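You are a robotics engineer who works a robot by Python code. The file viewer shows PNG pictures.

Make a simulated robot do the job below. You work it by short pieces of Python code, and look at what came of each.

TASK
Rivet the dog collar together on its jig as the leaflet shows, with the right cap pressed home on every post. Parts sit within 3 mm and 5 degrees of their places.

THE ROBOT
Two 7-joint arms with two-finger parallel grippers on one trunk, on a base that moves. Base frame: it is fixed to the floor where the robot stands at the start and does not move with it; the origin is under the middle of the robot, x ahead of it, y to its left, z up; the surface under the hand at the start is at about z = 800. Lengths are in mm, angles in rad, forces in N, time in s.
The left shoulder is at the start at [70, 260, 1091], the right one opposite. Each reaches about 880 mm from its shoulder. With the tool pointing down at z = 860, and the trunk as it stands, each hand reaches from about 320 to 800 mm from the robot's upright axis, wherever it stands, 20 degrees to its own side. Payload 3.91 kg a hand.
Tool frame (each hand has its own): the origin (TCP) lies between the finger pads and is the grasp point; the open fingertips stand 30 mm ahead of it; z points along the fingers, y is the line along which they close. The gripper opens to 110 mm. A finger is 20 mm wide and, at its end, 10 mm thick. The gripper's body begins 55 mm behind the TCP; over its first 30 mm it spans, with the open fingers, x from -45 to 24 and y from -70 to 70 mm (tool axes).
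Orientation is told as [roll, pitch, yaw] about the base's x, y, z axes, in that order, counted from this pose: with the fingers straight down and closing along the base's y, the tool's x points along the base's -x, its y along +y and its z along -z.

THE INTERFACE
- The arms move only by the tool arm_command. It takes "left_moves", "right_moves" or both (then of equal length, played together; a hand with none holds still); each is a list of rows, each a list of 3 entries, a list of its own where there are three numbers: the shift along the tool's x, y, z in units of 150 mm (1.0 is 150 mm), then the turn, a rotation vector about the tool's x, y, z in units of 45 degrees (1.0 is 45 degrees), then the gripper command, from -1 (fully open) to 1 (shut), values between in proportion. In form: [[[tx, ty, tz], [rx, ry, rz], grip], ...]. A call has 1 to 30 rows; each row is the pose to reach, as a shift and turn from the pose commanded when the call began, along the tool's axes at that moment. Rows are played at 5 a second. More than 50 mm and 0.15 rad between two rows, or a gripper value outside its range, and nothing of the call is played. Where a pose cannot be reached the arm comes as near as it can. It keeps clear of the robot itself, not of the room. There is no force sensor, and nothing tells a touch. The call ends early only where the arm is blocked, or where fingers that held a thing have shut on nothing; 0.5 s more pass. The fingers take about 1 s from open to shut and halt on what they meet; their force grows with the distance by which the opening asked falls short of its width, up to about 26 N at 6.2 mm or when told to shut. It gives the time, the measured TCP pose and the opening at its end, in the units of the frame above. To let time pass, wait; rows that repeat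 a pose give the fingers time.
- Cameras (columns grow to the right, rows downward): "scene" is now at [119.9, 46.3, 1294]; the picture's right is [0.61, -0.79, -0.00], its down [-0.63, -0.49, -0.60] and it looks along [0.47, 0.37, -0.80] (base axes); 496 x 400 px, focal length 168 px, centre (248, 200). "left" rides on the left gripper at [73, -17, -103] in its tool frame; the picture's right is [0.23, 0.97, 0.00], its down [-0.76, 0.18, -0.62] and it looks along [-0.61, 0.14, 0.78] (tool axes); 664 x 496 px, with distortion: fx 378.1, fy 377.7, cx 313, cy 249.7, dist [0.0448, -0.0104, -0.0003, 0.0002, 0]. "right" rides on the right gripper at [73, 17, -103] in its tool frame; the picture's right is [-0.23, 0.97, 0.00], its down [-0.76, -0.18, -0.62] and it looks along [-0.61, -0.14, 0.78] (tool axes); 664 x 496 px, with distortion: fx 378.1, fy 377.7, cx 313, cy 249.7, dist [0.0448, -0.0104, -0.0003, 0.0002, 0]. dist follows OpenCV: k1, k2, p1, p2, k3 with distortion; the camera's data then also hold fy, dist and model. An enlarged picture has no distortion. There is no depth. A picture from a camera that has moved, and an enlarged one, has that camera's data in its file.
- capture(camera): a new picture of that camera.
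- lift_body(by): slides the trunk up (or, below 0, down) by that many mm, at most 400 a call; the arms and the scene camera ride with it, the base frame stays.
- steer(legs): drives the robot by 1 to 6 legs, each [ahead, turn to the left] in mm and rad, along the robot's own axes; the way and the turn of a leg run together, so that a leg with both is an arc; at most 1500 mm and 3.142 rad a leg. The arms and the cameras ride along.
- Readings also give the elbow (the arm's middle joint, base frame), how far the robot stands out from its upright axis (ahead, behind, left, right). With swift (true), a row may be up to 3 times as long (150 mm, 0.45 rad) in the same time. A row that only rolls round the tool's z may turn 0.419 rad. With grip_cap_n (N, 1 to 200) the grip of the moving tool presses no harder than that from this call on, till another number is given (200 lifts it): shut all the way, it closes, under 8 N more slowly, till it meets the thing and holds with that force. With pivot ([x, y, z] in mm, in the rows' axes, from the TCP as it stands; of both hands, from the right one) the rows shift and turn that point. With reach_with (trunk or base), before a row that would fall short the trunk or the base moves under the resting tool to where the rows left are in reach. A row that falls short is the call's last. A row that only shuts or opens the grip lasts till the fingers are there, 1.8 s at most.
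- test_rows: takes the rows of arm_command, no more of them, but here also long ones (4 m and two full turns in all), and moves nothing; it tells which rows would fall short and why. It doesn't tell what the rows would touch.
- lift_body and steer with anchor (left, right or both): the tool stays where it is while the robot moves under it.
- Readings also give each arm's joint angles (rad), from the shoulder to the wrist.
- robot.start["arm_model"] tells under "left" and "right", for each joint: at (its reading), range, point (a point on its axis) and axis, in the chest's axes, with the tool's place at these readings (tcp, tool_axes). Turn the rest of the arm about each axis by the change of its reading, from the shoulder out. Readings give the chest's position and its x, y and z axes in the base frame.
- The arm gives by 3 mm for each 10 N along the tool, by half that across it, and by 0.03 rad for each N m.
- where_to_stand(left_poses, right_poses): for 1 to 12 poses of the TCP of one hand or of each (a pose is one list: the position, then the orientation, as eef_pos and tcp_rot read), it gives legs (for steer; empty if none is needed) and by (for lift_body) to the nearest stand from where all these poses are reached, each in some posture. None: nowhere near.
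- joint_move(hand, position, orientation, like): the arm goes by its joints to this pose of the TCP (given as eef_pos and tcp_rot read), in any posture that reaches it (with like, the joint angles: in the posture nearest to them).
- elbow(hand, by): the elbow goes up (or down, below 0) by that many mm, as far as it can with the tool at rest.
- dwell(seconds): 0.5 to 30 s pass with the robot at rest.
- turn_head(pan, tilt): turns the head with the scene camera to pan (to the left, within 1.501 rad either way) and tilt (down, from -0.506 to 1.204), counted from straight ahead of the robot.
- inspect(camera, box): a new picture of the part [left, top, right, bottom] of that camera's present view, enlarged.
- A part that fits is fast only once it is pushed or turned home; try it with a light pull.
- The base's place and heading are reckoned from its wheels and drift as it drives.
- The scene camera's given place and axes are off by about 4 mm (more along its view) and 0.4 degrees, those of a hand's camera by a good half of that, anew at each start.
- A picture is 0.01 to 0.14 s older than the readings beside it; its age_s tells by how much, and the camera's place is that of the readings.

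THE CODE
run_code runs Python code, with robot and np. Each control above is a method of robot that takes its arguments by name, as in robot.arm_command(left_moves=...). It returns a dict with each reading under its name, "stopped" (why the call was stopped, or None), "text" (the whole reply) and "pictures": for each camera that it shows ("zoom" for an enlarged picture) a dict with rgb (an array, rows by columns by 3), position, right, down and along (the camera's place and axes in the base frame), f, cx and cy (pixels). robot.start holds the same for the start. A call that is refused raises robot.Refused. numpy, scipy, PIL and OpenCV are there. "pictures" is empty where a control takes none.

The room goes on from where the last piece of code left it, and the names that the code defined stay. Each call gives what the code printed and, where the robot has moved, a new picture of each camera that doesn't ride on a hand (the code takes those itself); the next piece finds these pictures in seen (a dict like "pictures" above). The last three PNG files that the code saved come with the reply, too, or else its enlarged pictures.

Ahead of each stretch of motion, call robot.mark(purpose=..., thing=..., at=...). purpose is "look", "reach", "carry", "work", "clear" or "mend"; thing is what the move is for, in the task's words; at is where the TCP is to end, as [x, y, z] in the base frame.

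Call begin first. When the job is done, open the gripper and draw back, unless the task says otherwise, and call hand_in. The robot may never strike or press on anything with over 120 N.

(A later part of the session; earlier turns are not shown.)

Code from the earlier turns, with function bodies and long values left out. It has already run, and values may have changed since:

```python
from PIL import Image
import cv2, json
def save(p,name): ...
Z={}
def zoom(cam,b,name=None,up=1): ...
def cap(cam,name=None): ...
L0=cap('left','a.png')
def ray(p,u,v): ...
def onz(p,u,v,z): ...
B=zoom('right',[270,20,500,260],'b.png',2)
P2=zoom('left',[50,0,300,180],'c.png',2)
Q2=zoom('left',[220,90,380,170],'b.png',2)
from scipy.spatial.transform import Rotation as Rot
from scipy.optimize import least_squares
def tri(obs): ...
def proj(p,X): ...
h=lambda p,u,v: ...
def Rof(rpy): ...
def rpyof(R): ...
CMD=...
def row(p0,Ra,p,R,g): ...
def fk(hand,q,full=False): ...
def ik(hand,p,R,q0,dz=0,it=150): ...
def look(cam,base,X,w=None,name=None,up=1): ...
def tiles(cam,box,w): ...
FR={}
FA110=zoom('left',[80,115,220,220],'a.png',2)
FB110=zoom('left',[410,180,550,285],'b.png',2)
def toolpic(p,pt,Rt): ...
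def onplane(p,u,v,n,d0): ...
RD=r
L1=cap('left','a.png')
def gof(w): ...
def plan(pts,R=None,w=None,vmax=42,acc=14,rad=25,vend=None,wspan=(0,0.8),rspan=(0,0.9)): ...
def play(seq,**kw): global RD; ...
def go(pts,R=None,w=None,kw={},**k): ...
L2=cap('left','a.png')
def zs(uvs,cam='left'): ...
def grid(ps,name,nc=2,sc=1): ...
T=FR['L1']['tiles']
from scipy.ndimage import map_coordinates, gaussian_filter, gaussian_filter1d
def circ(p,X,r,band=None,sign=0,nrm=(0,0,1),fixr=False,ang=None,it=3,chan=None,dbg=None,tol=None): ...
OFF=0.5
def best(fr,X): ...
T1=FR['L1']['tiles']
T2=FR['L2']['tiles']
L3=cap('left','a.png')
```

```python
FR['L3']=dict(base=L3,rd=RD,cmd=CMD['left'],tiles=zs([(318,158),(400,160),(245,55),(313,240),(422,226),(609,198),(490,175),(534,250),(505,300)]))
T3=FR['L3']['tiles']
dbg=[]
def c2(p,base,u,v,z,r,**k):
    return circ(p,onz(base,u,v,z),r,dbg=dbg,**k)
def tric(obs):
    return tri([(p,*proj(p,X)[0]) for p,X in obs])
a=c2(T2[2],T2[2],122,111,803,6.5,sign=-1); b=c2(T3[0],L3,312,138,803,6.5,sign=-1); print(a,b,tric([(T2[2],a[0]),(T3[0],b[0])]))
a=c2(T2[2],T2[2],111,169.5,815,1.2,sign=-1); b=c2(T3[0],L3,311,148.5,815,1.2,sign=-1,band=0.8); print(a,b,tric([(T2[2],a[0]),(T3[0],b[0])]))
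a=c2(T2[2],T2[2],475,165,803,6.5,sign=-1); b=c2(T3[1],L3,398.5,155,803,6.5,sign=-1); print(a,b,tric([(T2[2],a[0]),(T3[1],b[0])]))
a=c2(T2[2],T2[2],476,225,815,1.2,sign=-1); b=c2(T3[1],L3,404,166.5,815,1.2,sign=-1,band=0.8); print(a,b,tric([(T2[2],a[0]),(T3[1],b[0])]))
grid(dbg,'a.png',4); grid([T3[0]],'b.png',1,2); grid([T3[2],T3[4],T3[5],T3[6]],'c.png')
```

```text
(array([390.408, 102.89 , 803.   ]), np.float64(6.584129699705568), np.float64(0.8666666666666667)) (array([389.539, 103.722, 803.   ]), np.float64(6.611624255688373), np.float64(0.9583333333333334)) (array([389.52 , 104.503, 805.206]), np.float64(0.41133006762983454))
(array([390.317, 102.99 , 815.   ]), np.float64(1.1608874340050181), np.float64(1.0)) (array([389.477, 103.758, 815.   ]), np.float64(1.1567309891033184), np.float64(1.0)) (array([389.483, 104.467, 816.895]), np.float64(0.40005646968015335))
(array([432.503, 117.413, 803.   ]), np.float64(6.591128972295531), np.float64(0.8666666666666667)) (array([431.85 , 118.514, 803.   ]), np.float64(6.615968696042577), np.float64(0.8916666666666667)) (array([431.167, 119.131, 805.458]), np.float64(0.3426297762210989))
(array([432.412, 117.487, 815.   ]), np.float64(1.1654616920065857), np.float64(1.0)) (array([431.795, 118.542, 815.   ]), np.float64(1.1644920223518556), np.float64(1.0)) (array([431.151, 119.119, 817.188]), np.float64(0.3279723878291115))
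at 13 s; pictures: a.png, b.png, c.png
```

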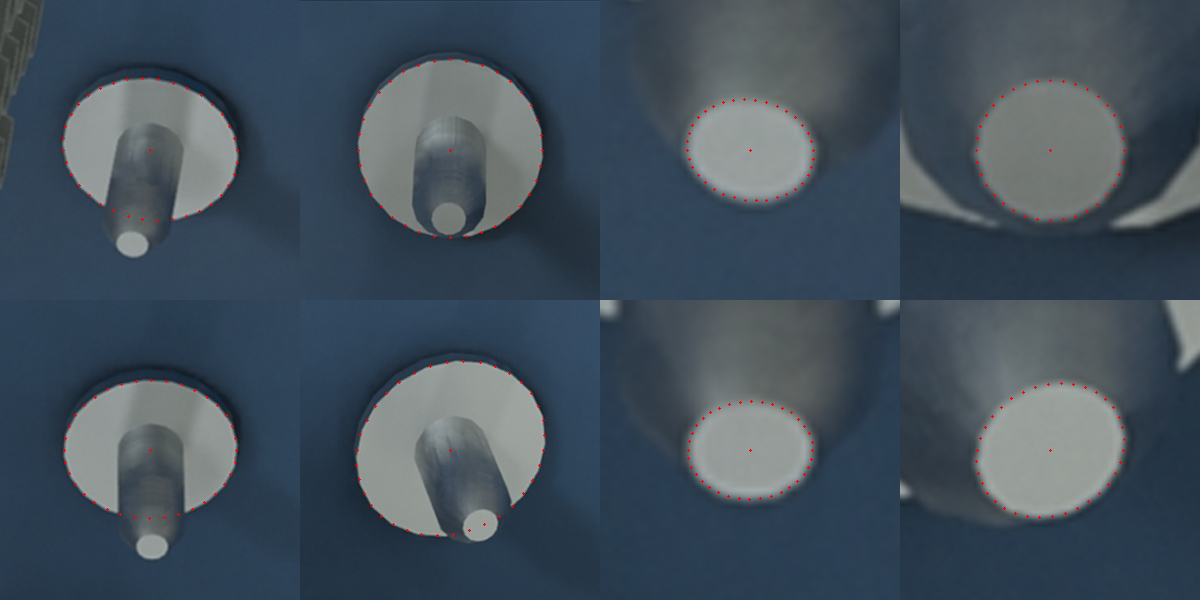

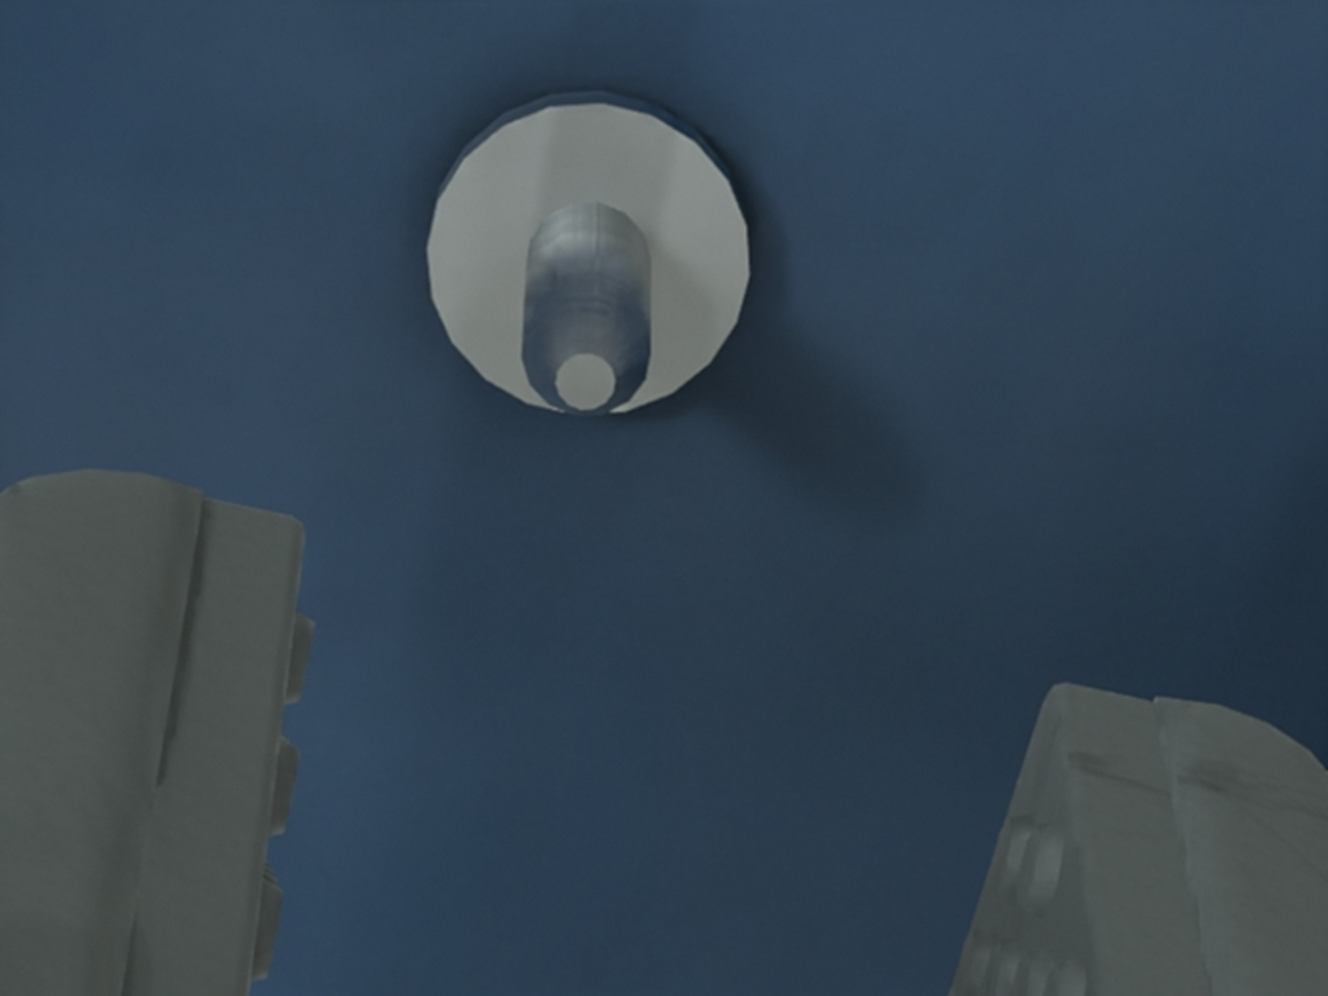

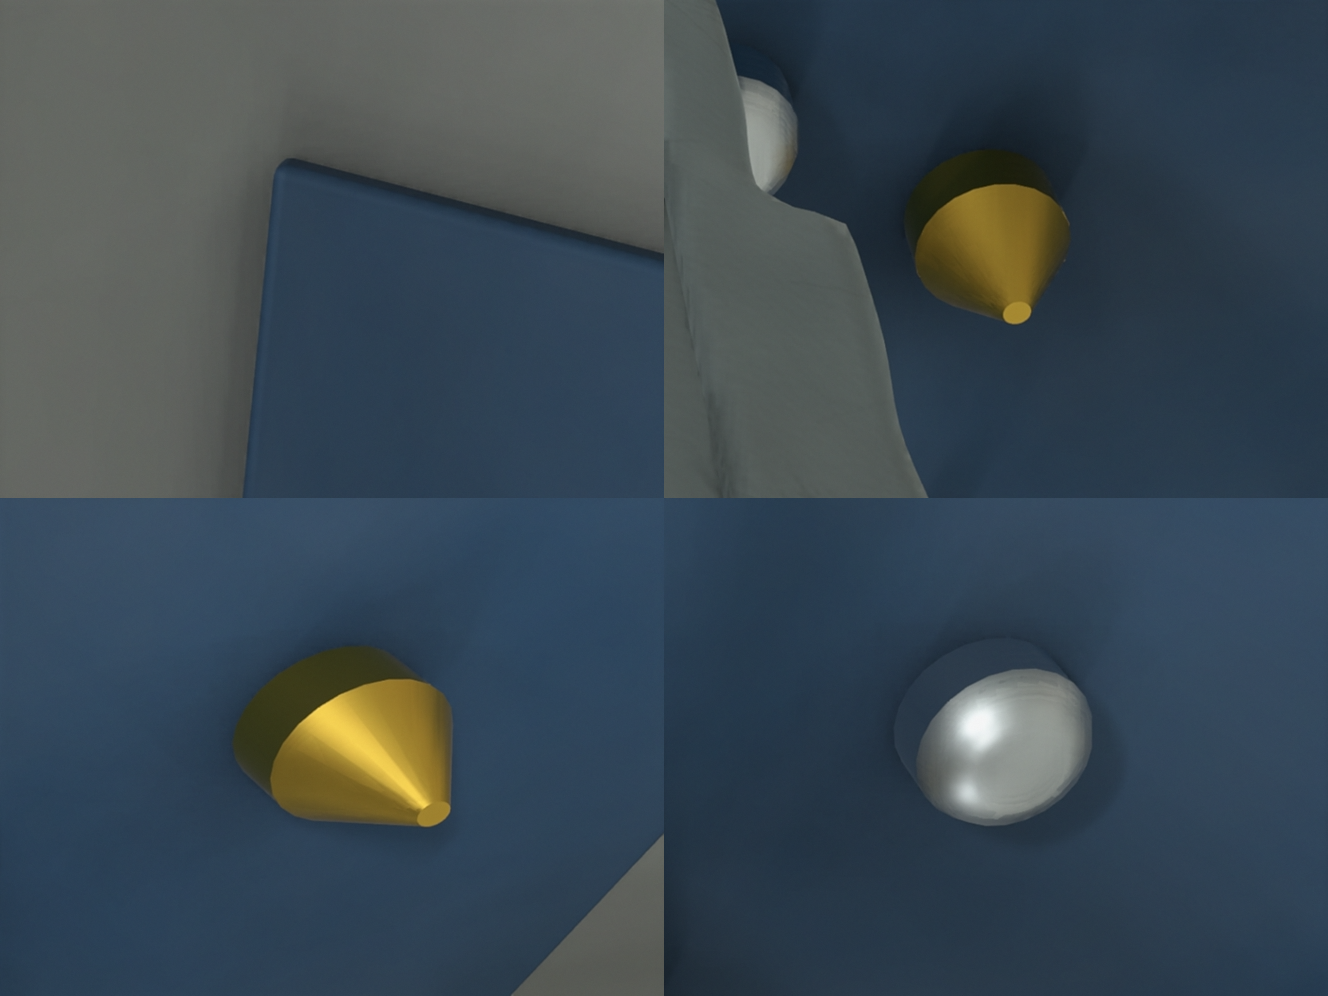

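```python
def camR(p):
    M=np.c_[p['right'],p['down'],p['along']]; u,s,vt=np.linalg.svd(M); return u@vt
ms=[];
for k in ('L0','L1','L2','L3'):
    f=FR[k]; tp=toolpic(f['base'],np.array(f['rd']['left_eef_pos']),Rof(f['rd']['left_tcp_rot'])); ms.append((tp['position'],camR(tp)))
MP=np.mean([m[0] for m in ms],0); MR=Rot.from_matrix([m[1] for m in ms]).mean().as_matrix()
for m in ms: print(m[0],Rot.from_matrix(m[1]@MR.T).as_rotvec())
print(MP,MR)
def tp_(p):
    q=dict(p); q['position']=MP; q['right'],q['down'],q['along']=MR.T; return q
obs=[(FA110,755/2,157/2,-110.1),(FB110,503/2,158/2,110.1),(T2[4],364,541-498,-45),(T2[5],1001-664,568-498,45),(T3[0],203/2,489/2,-22.9),(T3[0],1155/2,697/2,22.9)]
def res(x):
    y=np.array([x[4],1,x[5]]); y/=np.linalg.norm(y)
    return np.concatenate([proj(tp_(p),x[:3]+y*(w/2+np.sign(w)*x[3]))[0]-[u,v] for p,u,v,w in obs])
s=least_squares(res,[10,0,30,3,0,0]); print(s.x,s.fun)
obs=[(FA110,848/2,181/2,-110.1),(FB110,428/2,146/2,110.1),(T2[4],419,557-498,-45),(T2[5],949-664,560-498,45),(T3[0],306/2,518/2,-22.9),(T3[0],1052/2,680/2,22.9)]
s=least_squares(res,[10,0,30,0,0,0]); print(s.x,s.fun)
obs=[(FA110,848/2,622/2,-110.1),(FB110,237/2,505/2,110.1),(T2[5],858-664,799-498,45)]
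s=least_squares(lambda x:res(np.r_[x,s.x[4:]]),[-10,0,30,0]); print(s.x,s.fun)
```

```text
[  72.393  -17.172 -103.183] [ 0.001 -0.001 -0.   ]
[  73.628  -17.572 -104.257] [-0.     0.003 -0.002]
[  71.988  -16.188 -102.584] [-0.    -0.001  0.004]
[  73.224  -17.047 -102.743] [-0.    -0.001 -0.002]
[  72.808  -16.995 -103.192] [[ 0.228 -0.761 -0.607]
 [ 0.974  0.178  0.142]
 [-0.    -0.624  0.782]]
[ 9.287  0.569 30.967  4.231  0.001 -0.004] [-0.045 -1.289  0.306 -0.193  0.95   1.231 -0.539 -0.326 -1.083  0.54   0.468 -0.278]
[ 9.019  0.554 31.084  0.818  0.002 -0.006] [ 0.103 -0.497  0.002 -0.093  0.004  0.187  0.164 -0.362 -0.166  0.577 -0.085  0.064]
[-10.288   0.549  30.974   0.761] [ 0.283 -1.418  0.204 -1.02  -0.393  1.97 ]
at 13 s; pictures: none, as the robot has not moved
```

```python
TIPM=np.array([-0.63,0.55,31.0])
def toolR(p): return camR(p)@MR.T
def tipw(p): return p['position']+toolR(p)@(TIPM-MP)
def intool(p,X): return toolR(p).T@(np.array(X)-tipw(p))
ZF=805.3
X,r_,q_=circ(T3[0],[389.5,104.5,ZF],6.5,sign=-1); print(X,r_,q_,tipw(L3),CMD['left'][0])
tgt=np.array([X[0],X[1],ZF+2.7+30.3])
r=go([tgt],w=18,vmax=20,acc=8)
L4=cap('left'); z=look('left',L4,X,name='a.png',up=2)
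X4,r_,q_=circ(z,X,6.5,sign=-1); print(X4,r_,q_,tipw(L4),intool(L4,X4),rpyof(toolR(L4)))
FR['L4']=dict(base=L4,rd=RD,cmd=CMD['left'],tiles=[z]); save(L4,'b.png')
```

```text
[389.083 104.542 805.3  ] 6.526285268787036 0.9583333333333334 [391.2   103.168 850.338] [390. 104. 880.]
t 14.9 cmd [389.083 104.542 838.3  ] read [389.2, 103.7, 838.1] [0.0, 0.006, -1.276] w 17.2 q [1.276, 0.194, -2.084, 1.787, -1.072, -0.408, 1.864]
[389.78  104.337 805.3  ] 6.492892078958632 0.875 [390.68  103.218 807.734] [ 1.32  -0.536  2.441] [ 0.     0.005 -1.276]
at 15 s; pictures: scene, a.png, b.png
```

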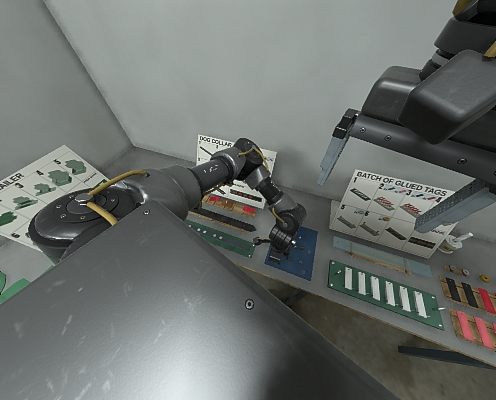

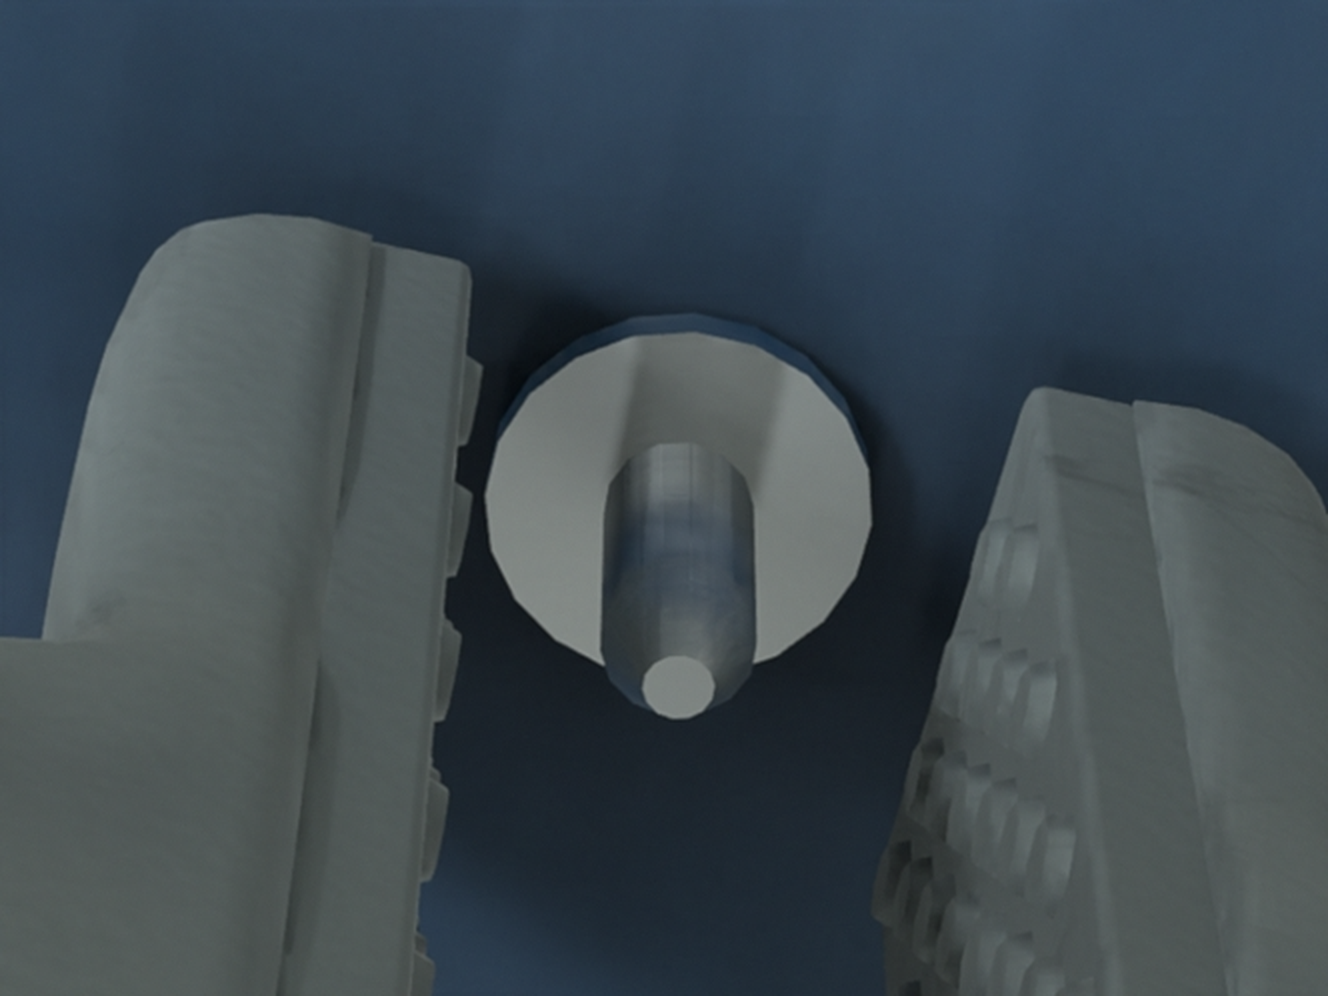

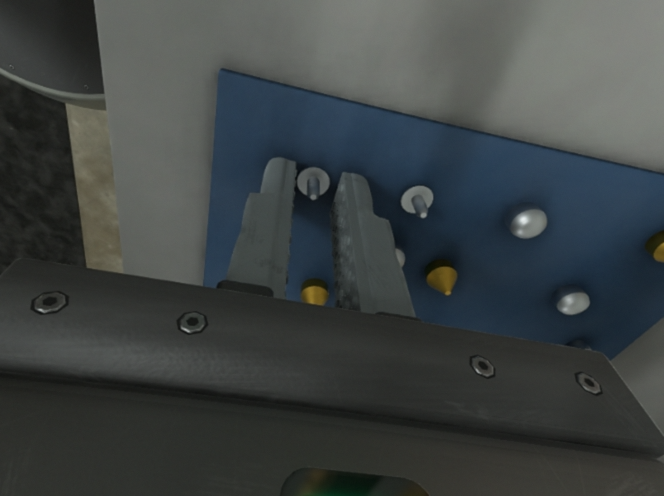

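```python
FR['L4']['tiles']+=zs([(418,203),(230,80),(442,278),(528,222)])
dbg=[]
for uv in ((240,7),(232,85),(229,124)):
    X=onz(L1,*uv,820.3); print(circ(best(FR['L1'],X),X,7.5,dbg=dbg,sign=-1))
SH=[]
for uv in ((486,31),(454,33),(401,38),(370,41),(318,45),(287,47),(235,50),(206,52)):
    X=onz(L0,*uv,814.5); c=circ(best(FR['L0'],X),X,3,dbg=dbg,sign=1,band=1.5); SH.append(c[0]); print(c)
SH=np.array(SH); print(np.linalg.norm(np.diff(SH,axis=0),axis=1),np.arctan2(*(SH[-1]-SH[0])[[1,0]]))
NS=[]
for uv in [(69,175),(91,182),(129,194),(153,202),(194,215),(218,223),(261,237),(288,246)]:
    X=onz(Z['jig'],*uv,820); c=circ(best(FR['S0'],X),X,7.2,dbg=dbg,sign=-1); NS.append(c[0]); print(c)
NS=np.array(NS); print(np.linalg.norm(np.diff(NS,axis=0),axis=1),np.arctan2(*(NS[-1]-NS[0])[[1,0]]))
grid(dbg,'a.png',5)
```

```text
(array([284.725, 430.605, 820.3  ]), np.float64(6.675670994018883), np.float64(0.675))
(array([300.081, 379.857, 820.3  ]), np.float64(6.593565833936324), np.float64(0.9083333333333333))
(array([309.344, 349.179, 820.3  ]), np.float64(6.515023159579155), np.float64(0.8416666666666667))
(array([318.203, 669.478, 814.5  ]), np.float64(2.9308610830874), np.float64(1.0))
(array([327.488, 638.765, 814.5  ]), np.float64(2.9184558850371736), np.float64(1.0))
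(array([342.881, 587.915, 814.5  ]), np.float64(2.9178977620532622), np.float64(1.0))
(array([352.166, 557.194, 814.5  ]), np.float64(2.9123607688331408), np.float64(0.9416666666666667))
(array([367.588, 506.389, 814.5  ]), np.float64(2.921692893742685), np.float64(0.9666666666666667))
(array([376.871, 475.709, 814.5  ]), np.float64(2.916847752526306), np.float64(0.8666666666666667))
(array([392.207, 424.903, 814.5  ]), np.float64(2.9186580025547184), np.float64(0.9))
(array([401.489, 394.23 , 814.5  ]), np.float64(2.9073136661405328), np.float64(0.9166666666666666))
[32.086 53.129 32.093 53.094 32.054 53.07  32.047] -1.2769696661723782
(array([222.408, 617.846, 820.   ]), np.float64(5.793467040988518), np.float64(1.0))
(array([231.614, 587.727, 820.   ]), np.float64(5.823894760718042), np.float64(1.0))
(array([246.687, 537.808, 820.   ]), np.float64(5.8670698750688635), np.float64(1.0))
(array([255.588, 507.666, 820.   ]), np.float64(5.946198970773267), np.float64(1.0))
(array([270.705, 457.814, 820.   ]), np.float64(6.026909721878658), np.float64(1.0))
(array([279.81 , 427.713, 820.   ]), np.float64(6.055674624528873), np.float64(1.0))
(array([294.946, 377.768, 820.   ]), np.float64(6.095167475162829), np.float64(1.0))
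(array([304.042, 347.693, 820.   ]), np.float64(6.096584535658787), np.float64(1.0))
[31.494 52.145 31.429 52.093 31.448 52.188 31.421] -1.277343685558551
at 15 s; pictures: a.png
```

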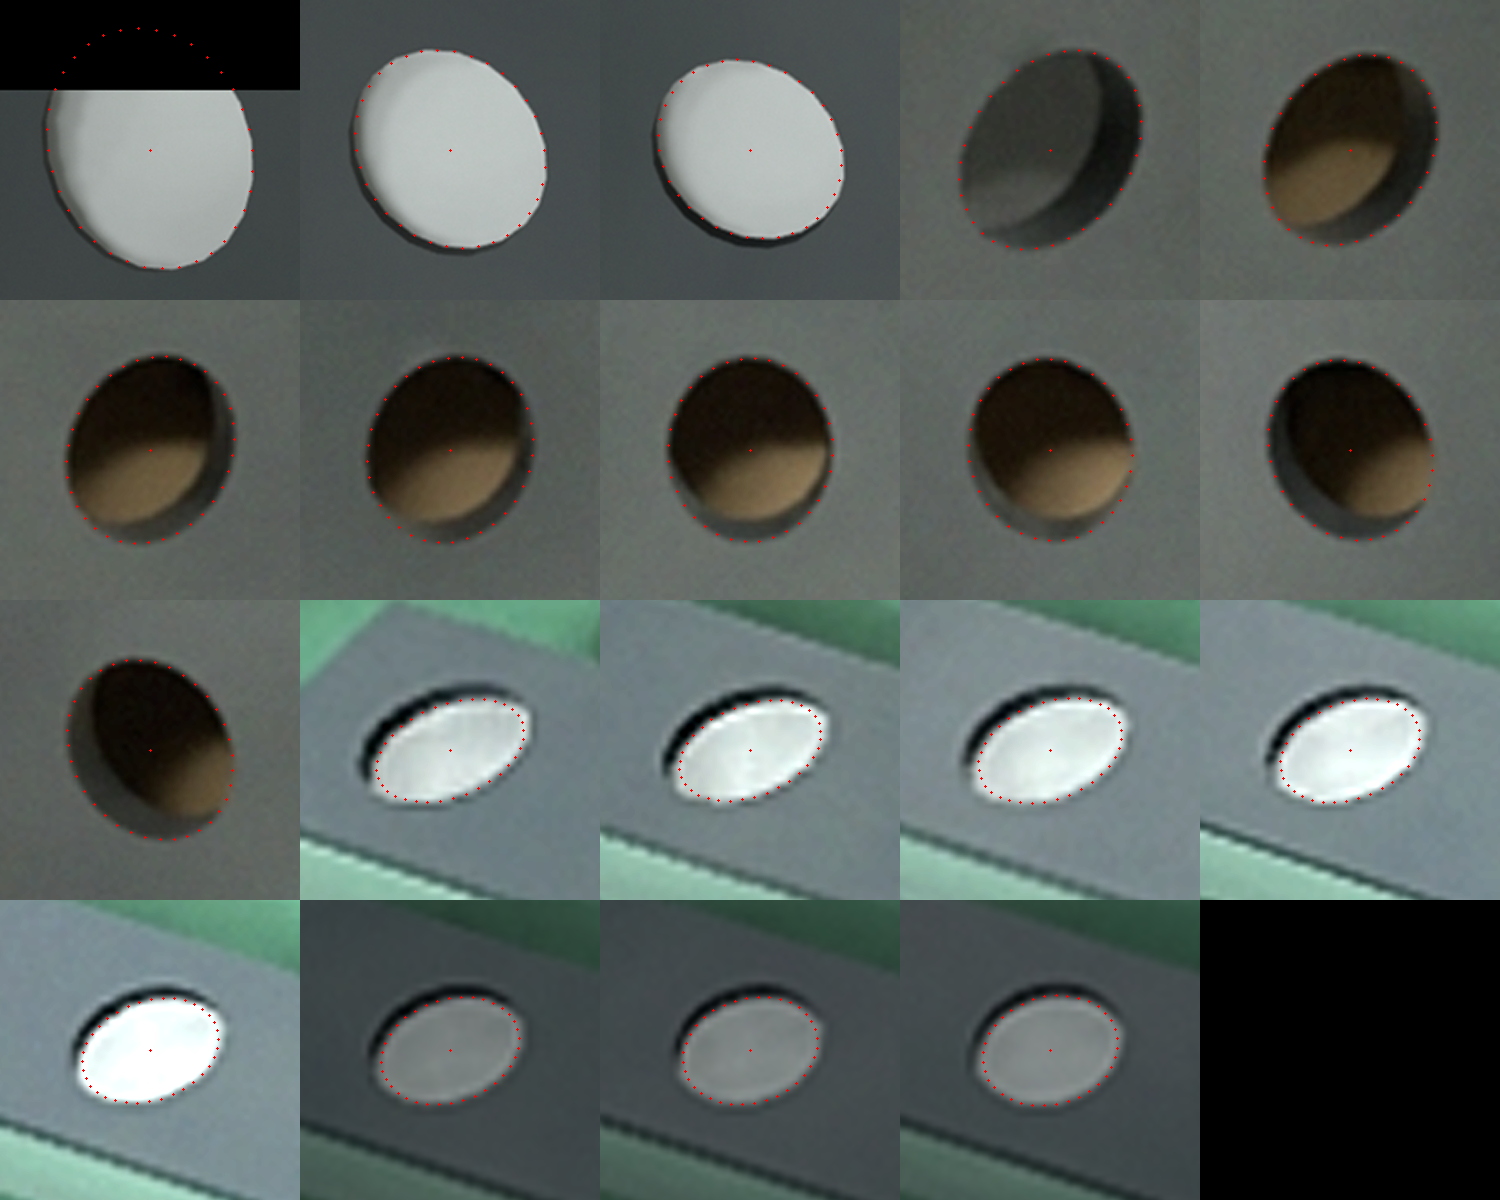

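```python
def grip(w,**kw):
    p,R=CMD['left']; return play([(p,R,w)],**kw)
robot.mark(purpose='reach',thing='first rivet post',at=list(map(float,CMD['left'][0])))
r=grip(0)
L5=cap('left'); z5=look('left',L5,X4,name='a.png',up=2); print(tipw(L5))
FR['L5']=dict(base=L5,rd=RD,cmd=CMD['left'],tiles=[z5]+zs([(418,203)]))
for k in ('L4','L5'):
    print(circ(FR[k]['tiles'][1],[431.3,119.1,ZF],6.5,sign=-1))
```

```text
t 15.7 cmd [389.083 104.542 838.3  ] read [389.6, 104.0, 837.6] [0.0, 0.004, -1.276] w 3.9 q [1.274, 0.194, -2.084, 1.787, -1.07, -0.408, 1.862]
[390.42  105.278 806.88 ]
(array([431.379, 118.853, 805.3  ]), np.float64(6.499476319001028), np.float64(0.8666666666666667))
(array([431.115, 120.635, 805.3  ]), np.float64(6.486319863653981), np.float64(0.8666666666666667))
at 16 s; pictures: scene, a.png
```

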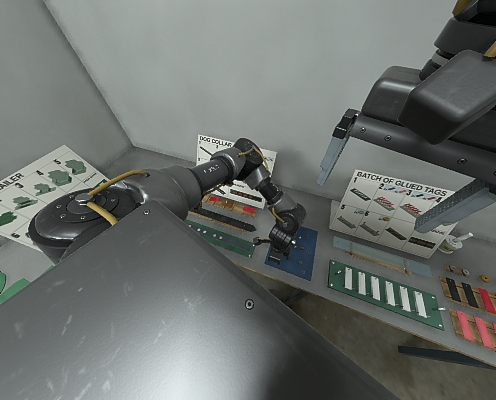

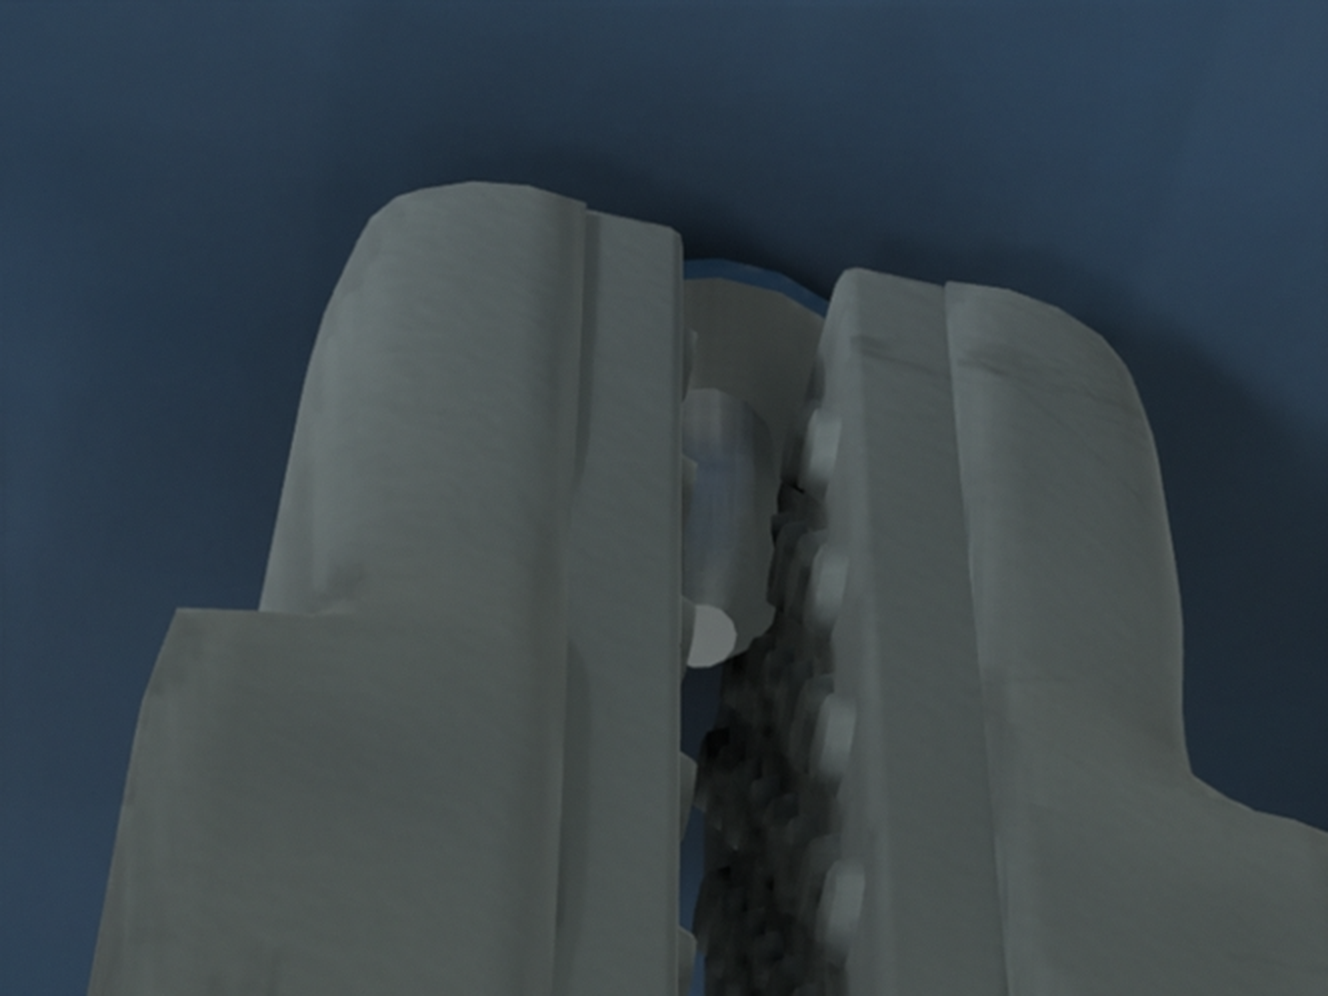

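```python
def setpose(p,pos,R):
    q=dict(p); q['position']=pos+R@MP; q['right'],q['down'],q['along']=(R@MR).T; return q
for k,i in (('L2',2),('L3',1),('L4',1),('L5',1)):
    f=FR[k]; t=f['tiles'][i]
    print(k,circ(t,[431.3,119.1,ZF],6.5,sign=-1)[:2],circ(setpose(t,*f['cmd']),[431.3,119.1,ZF],6.5,sign=-1)[:2],circ(setpose(t,np.array(f['rd']['left_eef_pos']),Rof(f['rd']['left_tcp_rot'])),[431.3,119.1,ZF],6.5,sign=-1)[:2])
JU=np.array([np.cos(-1.277),np.sin(-1.277),0]); JV=np.array([-JU[1],JU[0],0]); JO=np.array([226.1,623.7,820.3]); NU=np.array([0,32,85,117,170,202,255,287.])
def JW(u,v=0,w=0): return JO+JU*u+JV*v+np.array([0,0,w])
robot.mark(purpose='carry',thing='rivet post to nest 1 of the jig',at=list(map(float,JW(0,0,33))))
p=CMD['left'][0]
r=go([p+[0,0,62],JW(0,0,85),JW(0,0,62)],rad=40)
L6=cap('left','a.png')
```

```text
L2 (array([431.597, 118.884, 805.3  ]), np.float64(6.5253068218629195)) (array([430.412, 119.236, 805.3  ]), np.float64(6.518693454109007)) (array([431.262, 119.634, 805.3  ]), np.float64(6.537721653459104))
L3 (array([430.857, 119.15 , 805.3  ]), np.float64(6.531736338242825)) (array([430.115, 119.806, 805.3  ]), np.float64(6.494455194525315)) (array([430.958, 118.699, 805.3  ]), np.float64(6.543580475817591))
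L4 (array([431.379, 118.853, 805.3  ]), np.float64(6.499476319001028)) (array([430.27 , 119.775, 805.3  ]), np.float64(6.485843675894554)) (array([430.195, 119.269, 805.3  ]), np.float64(6.467769527489024))
L5 (array([431.115, 120.635, 805.3  ]), np.float64(6.486319863653981)) (array([430.754, 119.24 , 805.3  ]), np.float64(6.516250974789092)) (array([430.805, 119.159, 805.3  ]), np.float64(6.477252532721256))
t 19.8 cmd [226.1 623.7 882.3] read [226.0, 623.9, 881.7] [0.0, 0.004, -1.277] w 3.9 q [1.248, 1.642, -2.108, 1.789, -0.714, -0.145, 0.368]
at 20 s; pictures: scene, a.png
```

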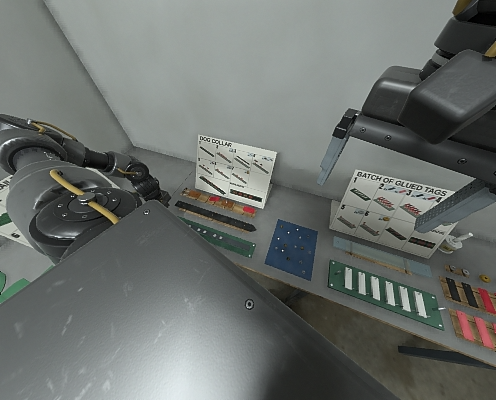

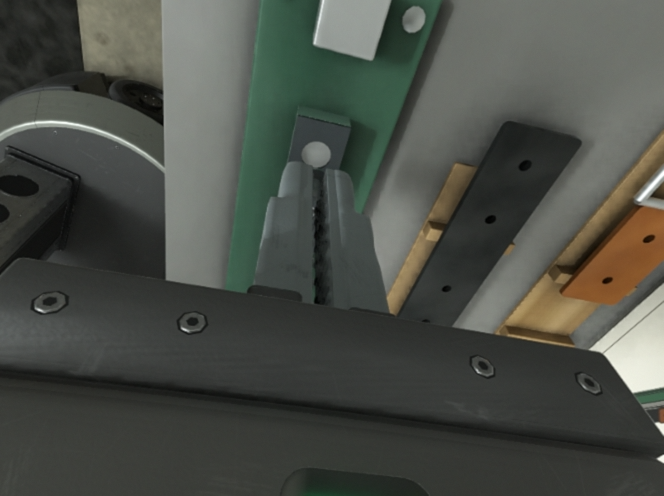

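```python
FR['L6']=dict(base=L6,rd=RD,cmd=CMD['left'],tiles=zs([(320,145),(316,190),(350,40),(405,30),(508,192),(440,290)]))
T6=FR['L6']['tiles']
grid([T6[0]],'a.png',1,2); grid([T6[1]],'b.png',1,2); grid(T6[2:6],'c.png')
```

```text
at 20 s; pictures: a.png, b.png, c.png
```

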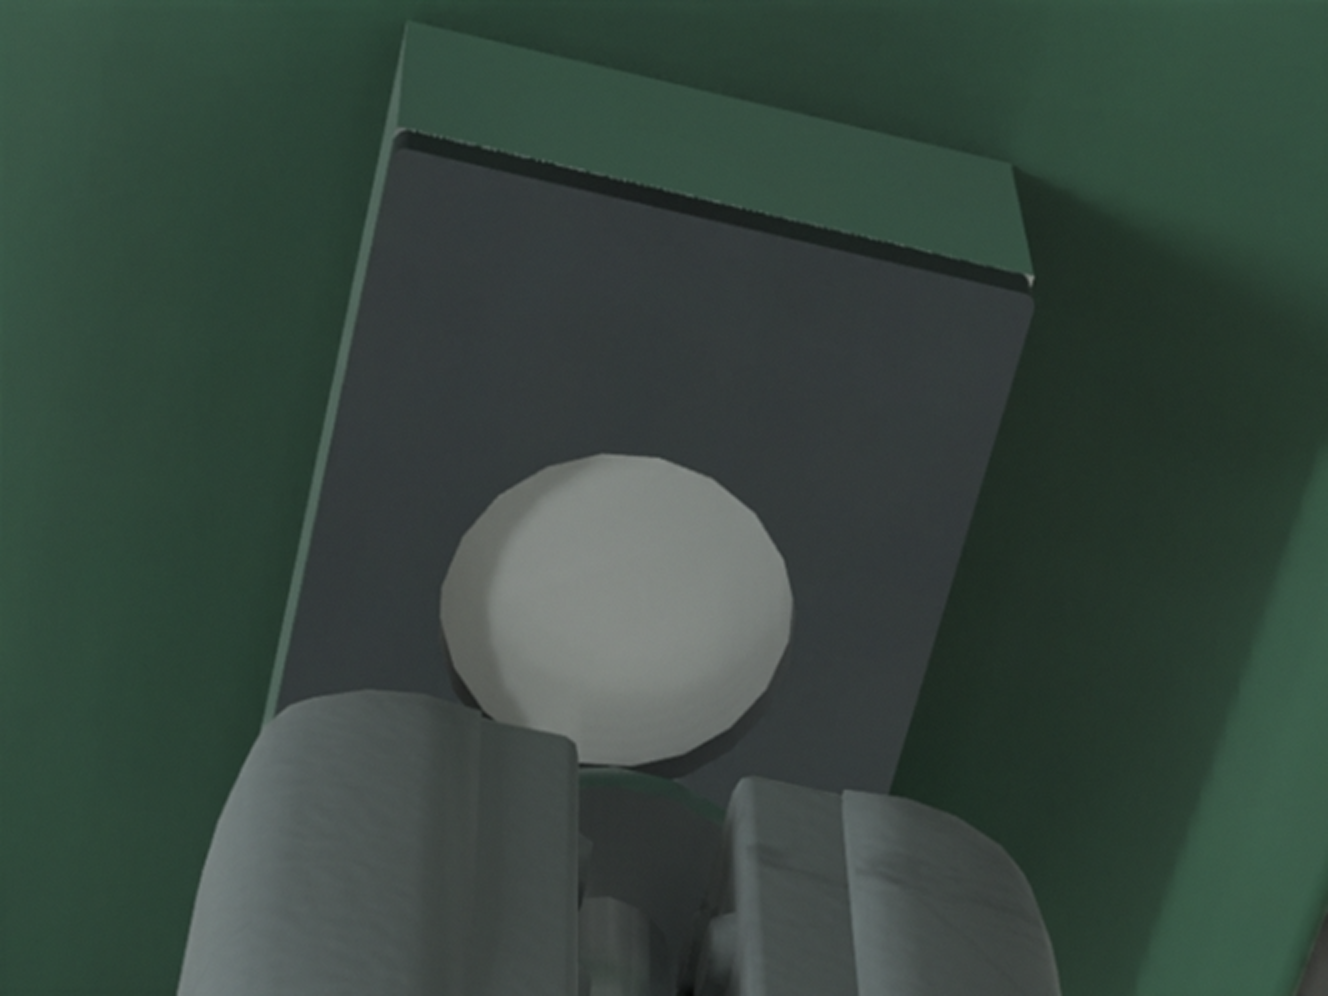

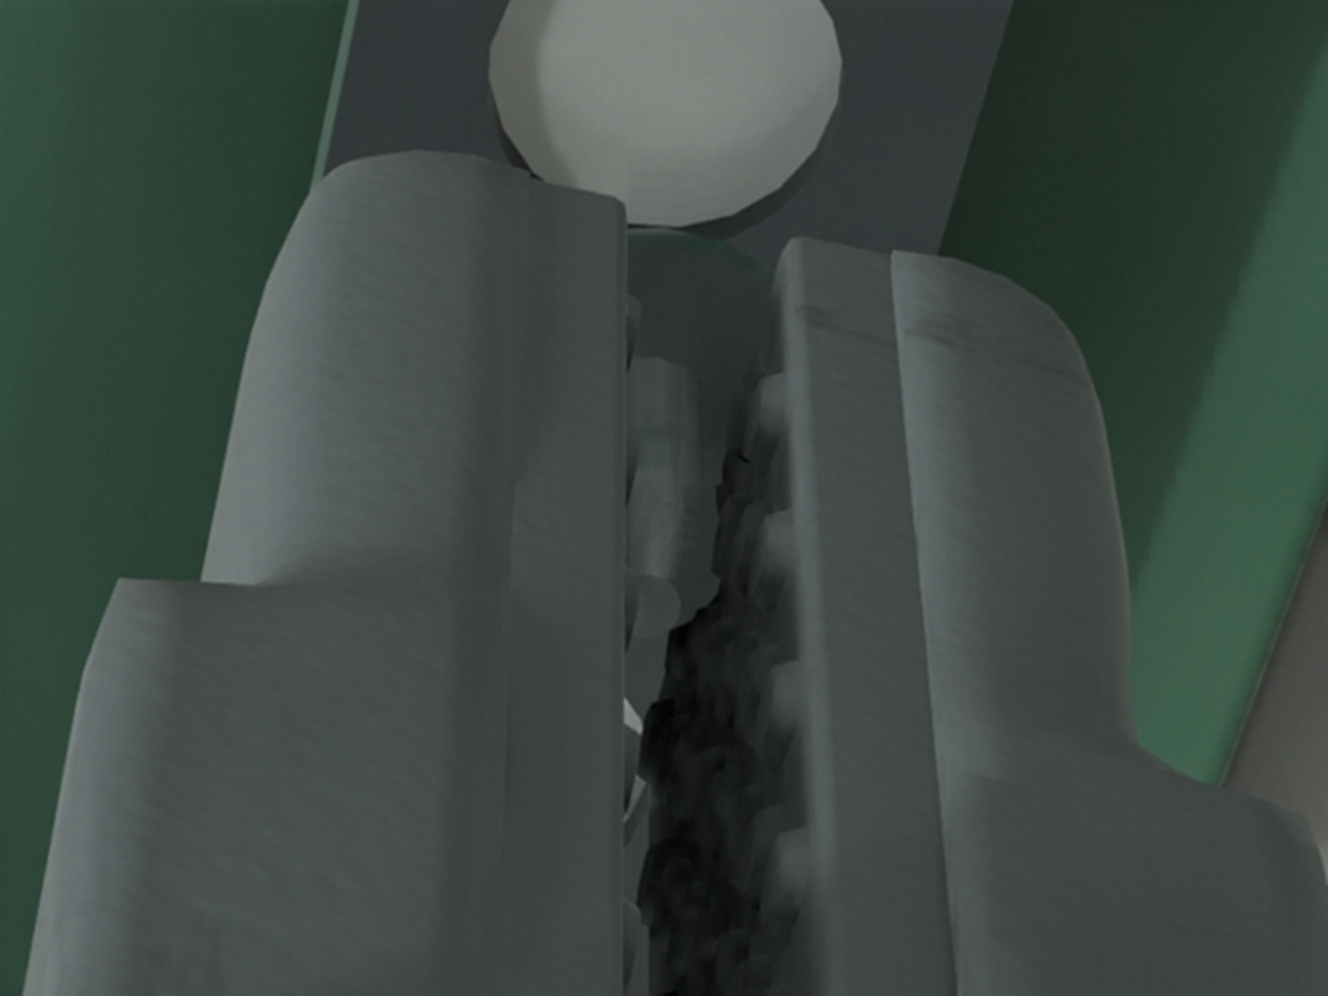

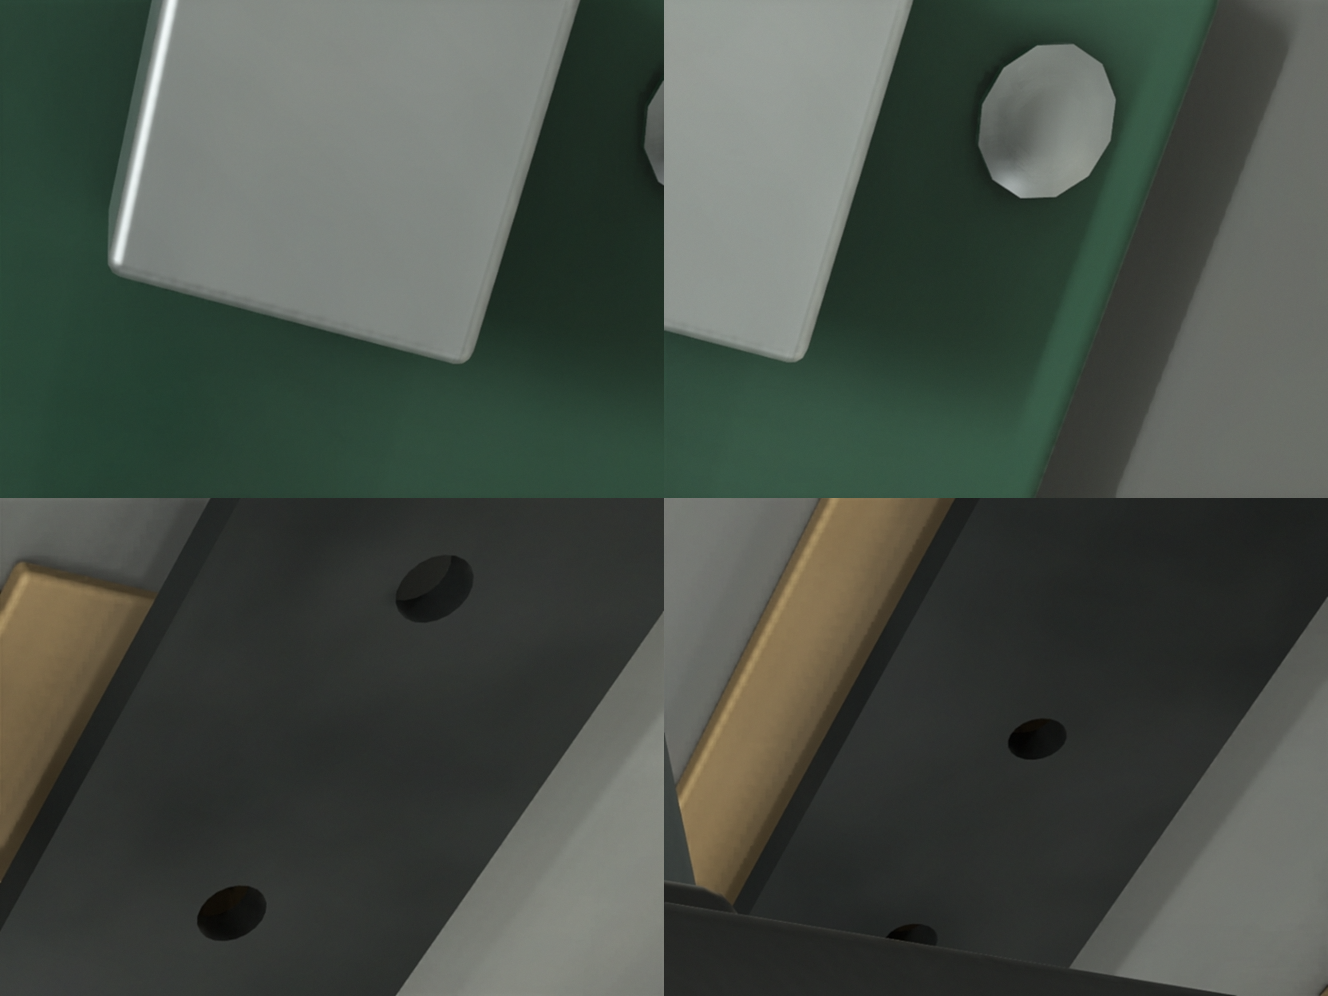

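```python
def hidden(P,pos,R,w,extra=None):
    Q=(P-pos)@R-TIPM; C=MP-TIPM; hid=np.zeros(len(P),bool)
    for z in np.r_[0.6,np.arange(-1,-86,-1.5)]:
        t=(z-C[2])/(Q[:,2]-C[2]); S=C+(Q-C)*t[:,None]
        th=11.8 if z>-14 else 17+(-z-14)*0.12
        hid|=(t<1)&(np.abs(S[:,0])<10.5)&(np.abs(S[:,1])>w/2-0.6)&(np.abs(S[:,1])<w/2+th)
    t=(-84-C[2])/(Q[:,2]-C[2]); hid|=(C+(Q-C)*t[:,None])[:,0]<28
    if extra is not None: hid|=extra(Q,C)
    return hid
def edges(tl,pos,R,P,D,sg,band):
    n=len(P); out=np.zeros((n,3)); ok=np.zeros(n,bool); st=np.zeros(n); mg=np.full(n,5.); wh=np.full(n,-1)
    tl=[setpose(t,pos,R) for t in tl]
    for i,t in enumerate(tl):
        H,W=t['rgb'].shape[:2]; m=np.full(n,1e9)
        for s in (-1,1):
            uv=proj(t,P+s*band*D); m=np.minimum(m,np.c_[uv,W-uv[:,0],H-uv[:,1]].min(1))
        wh[m>mg]=i; mg=np.maximum(mg,m)
    for i,t in enumerate(tl):
        k=np.where(wh==i)[0]
        if not len(k): continue
        px=np.linalg.norm(P[k].mean(0)-t['position'])/t['f']; rs=np.arange(-band,band,px/4)
        Wp=P[k,None,:]+D[k,None,:]*rs[None,:,None]; uv=proj(t,Wp.reshape(-1,3))
        im=cv2.GaussianBlur(t['rgb'].astype(np.float32),(0,0),0.8)
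        I=np.stack([map_coordinates(im[...,c],[uv[:,1]-OFF,uv[:,0]-OFF],order=1).reshape(len(k),-1) for c in range(3)],-1)
        G=gaussian_filter1d(I,2.5,axis=1,order=1,mode='nearest')*4
        S=np.where(sg[k,None]==0,np.sqrt((G**2).mean(2)),G@[0.3,0.59,0.11]*sg[k,None])
        j=S.argmax(1); st[k]=S.max(1); ok[k]=(st[k]>0.8)&(j>3)&(j<len(rs)-4)
        out[k]=(Wp[np.arange(len(k)),j]-t['position'])@R
    return out,ok
def circle_s(c,r,n=60):
    th=np.linspace(0,2*np.pi,n,endpoint=False); D=np.c_[np.cos(th),np.sin(th),0*th]; return c+r*D,D
JM=dict(rn=6.87,hw=12.0,u0=-20.,rf=6.47,zf=0.0)
PLACED={}
def jigmodel(pos,R,skip=()):
    C=pos+R@MP; Ps=[];Ds=[];sg=[];lab=[]
    def add(P,D,s,l): Ps.append(P);Ds.append(np.broadcast_to(D,P.shape));sg.append(np.broadcast_to(s,len(P)));lab.extend([l]*len(P))
    for i,u in enumerate(NU):
        if i in skip: continue
        if i in PLACED:
            if PLACED[i] is not None:
                P,D=circle_s(PLACED[i],JM['rf']); add(P,D,-1,'f%d'%i)
            continue
        P,D=circle_s(JW(u),JM['rn']); f=((C-P)*D).sum(1)/(C-P)[:,2]; k=(f<-0.02)|(f>0.22)
        add(P[k],D[k],np.where(f[k]<0,-1,1),'n%d'%i)
    us=np.arange(JM['u0']+1.5,430,1.0)
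    for s in (-1,1): add(np.array([JW(u,s*JM['hw']) for u in us]),JV*s,0,'e%d'%s)
    add(np.array([JW(JM['u0'],v) for v in np.arange(-10.5,11,0.7)]),-JU,-1,'end')
    return np.concatenate(Ps),np.concatenate(Ds),np.concatenate(sg),np.array(lab)
def fitpose(tl,pos,R,w,model=jigmodel,bands=(2.5,0.8,0.35),sp=(1,1,0.6),sr=0.003,extra=None,draw=None,verbose=True,init=None):
    pos0,R0_=pos.copy(),R.copy(); x=np.zeros(6) if init is None else np.r_[init,0,0,0]
    def mk(x):
        R=Rot.from_rotvec(x[3:]).as_matrix()@R0_; return pos0+R0_@TIPM+x[:3]-R@TIPM,R
    for b in bands:
        pos,R=mk(x)
        P,D,sg,lab=model(pos,R); k=((P-pos-R@MP)@(R@MR[:,2])>30)&~hidden(P,pos,R,w,extra); P,D,sg,lab=P[k],D[k],sg[k],lab[k]
        rays,ok=edges(tl,pos,R,P,D,sg,b); P,D,lab,rays=P[ok],D[ok],lab[ok],rays[ok]
        def rs_(x):
            p,R=mk(x); C=p+R@MP; d=rays@R.T; E=C+d*((P[:,2]-C[2])/d[:,2])[:,None]; return ((E-P)*D).sum(1)
        for sc in (b/3,b/8):
            for _ in range(3):
                wt=1/np.sqrt(1+(rs_(x)/sc)**2)
                x=least_squares(lambda x:np.r_[wt*rs_(x)/max(0.12,sc),x[:3]/sp,x[3:]/sr],x,x_scale=[1,1,1,.005,.005,.005]).x
    pos,R=mk(x); e=rs_(x)
    if verbose: print('fit',x[:3],x[3:],' '.join('%s:%d %.3f/%.3f'%(l,(lab==l).sum(),np.median(e[lab==l]),np.median(np.abs(e[lab==l]))) for l in sorted(set(lab))))
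    if draw:
        ims=[]
        for t in tl:
            o=np.clip(t['rgb']*1.5,0,255).astype(np.uint8)
            for q,ee in zip(proj(setpose(t,pos,R),P),e): cv2.circle(o,(int(q[0]),int(q[1])),1,(255,255,0) if abs(ee)<0.1 else (255,0,0),-1)
            ims.append(o)
        grid(ims[:4],draw)
    return pos,R
fitpose(T1[:2],*FR['L1']['cmd'],110,sp=(2,2,2),draw='a.png')
print([(onz(setpose(T6[0],*CMD['left']),u/2,v/2,JO[2])-JO)@np.c_[JU,JV] for u,v in ((395,150),(1035,297),(617,618))])
P6=fitpose(T6[:1],*CMD['left'],4,draw='b.png')
```

```text
fit [-0.711 -1.098 -1.355] [-0.001 -0.001  0.   ] e-1:105 0.014/0.018 e1:106 0.001/0.004 n5:11 0.209/0.209 n6:21 0.084/0.157 n7:15 -0.127/0.127
[array([-15.292, -10.34 ]), array([-15.334,  13.701]), array([0.418, 1.632])]
fit [-1.075 -0.29  -0.306] [-0.     0.001  0.   ] e-1:23 0.002/0.004 e1:2 0.242/0.242 end:30 0.003/0.008 n0:11 0.125/0.136
at 20 s; pictures: a.png, b.png
```

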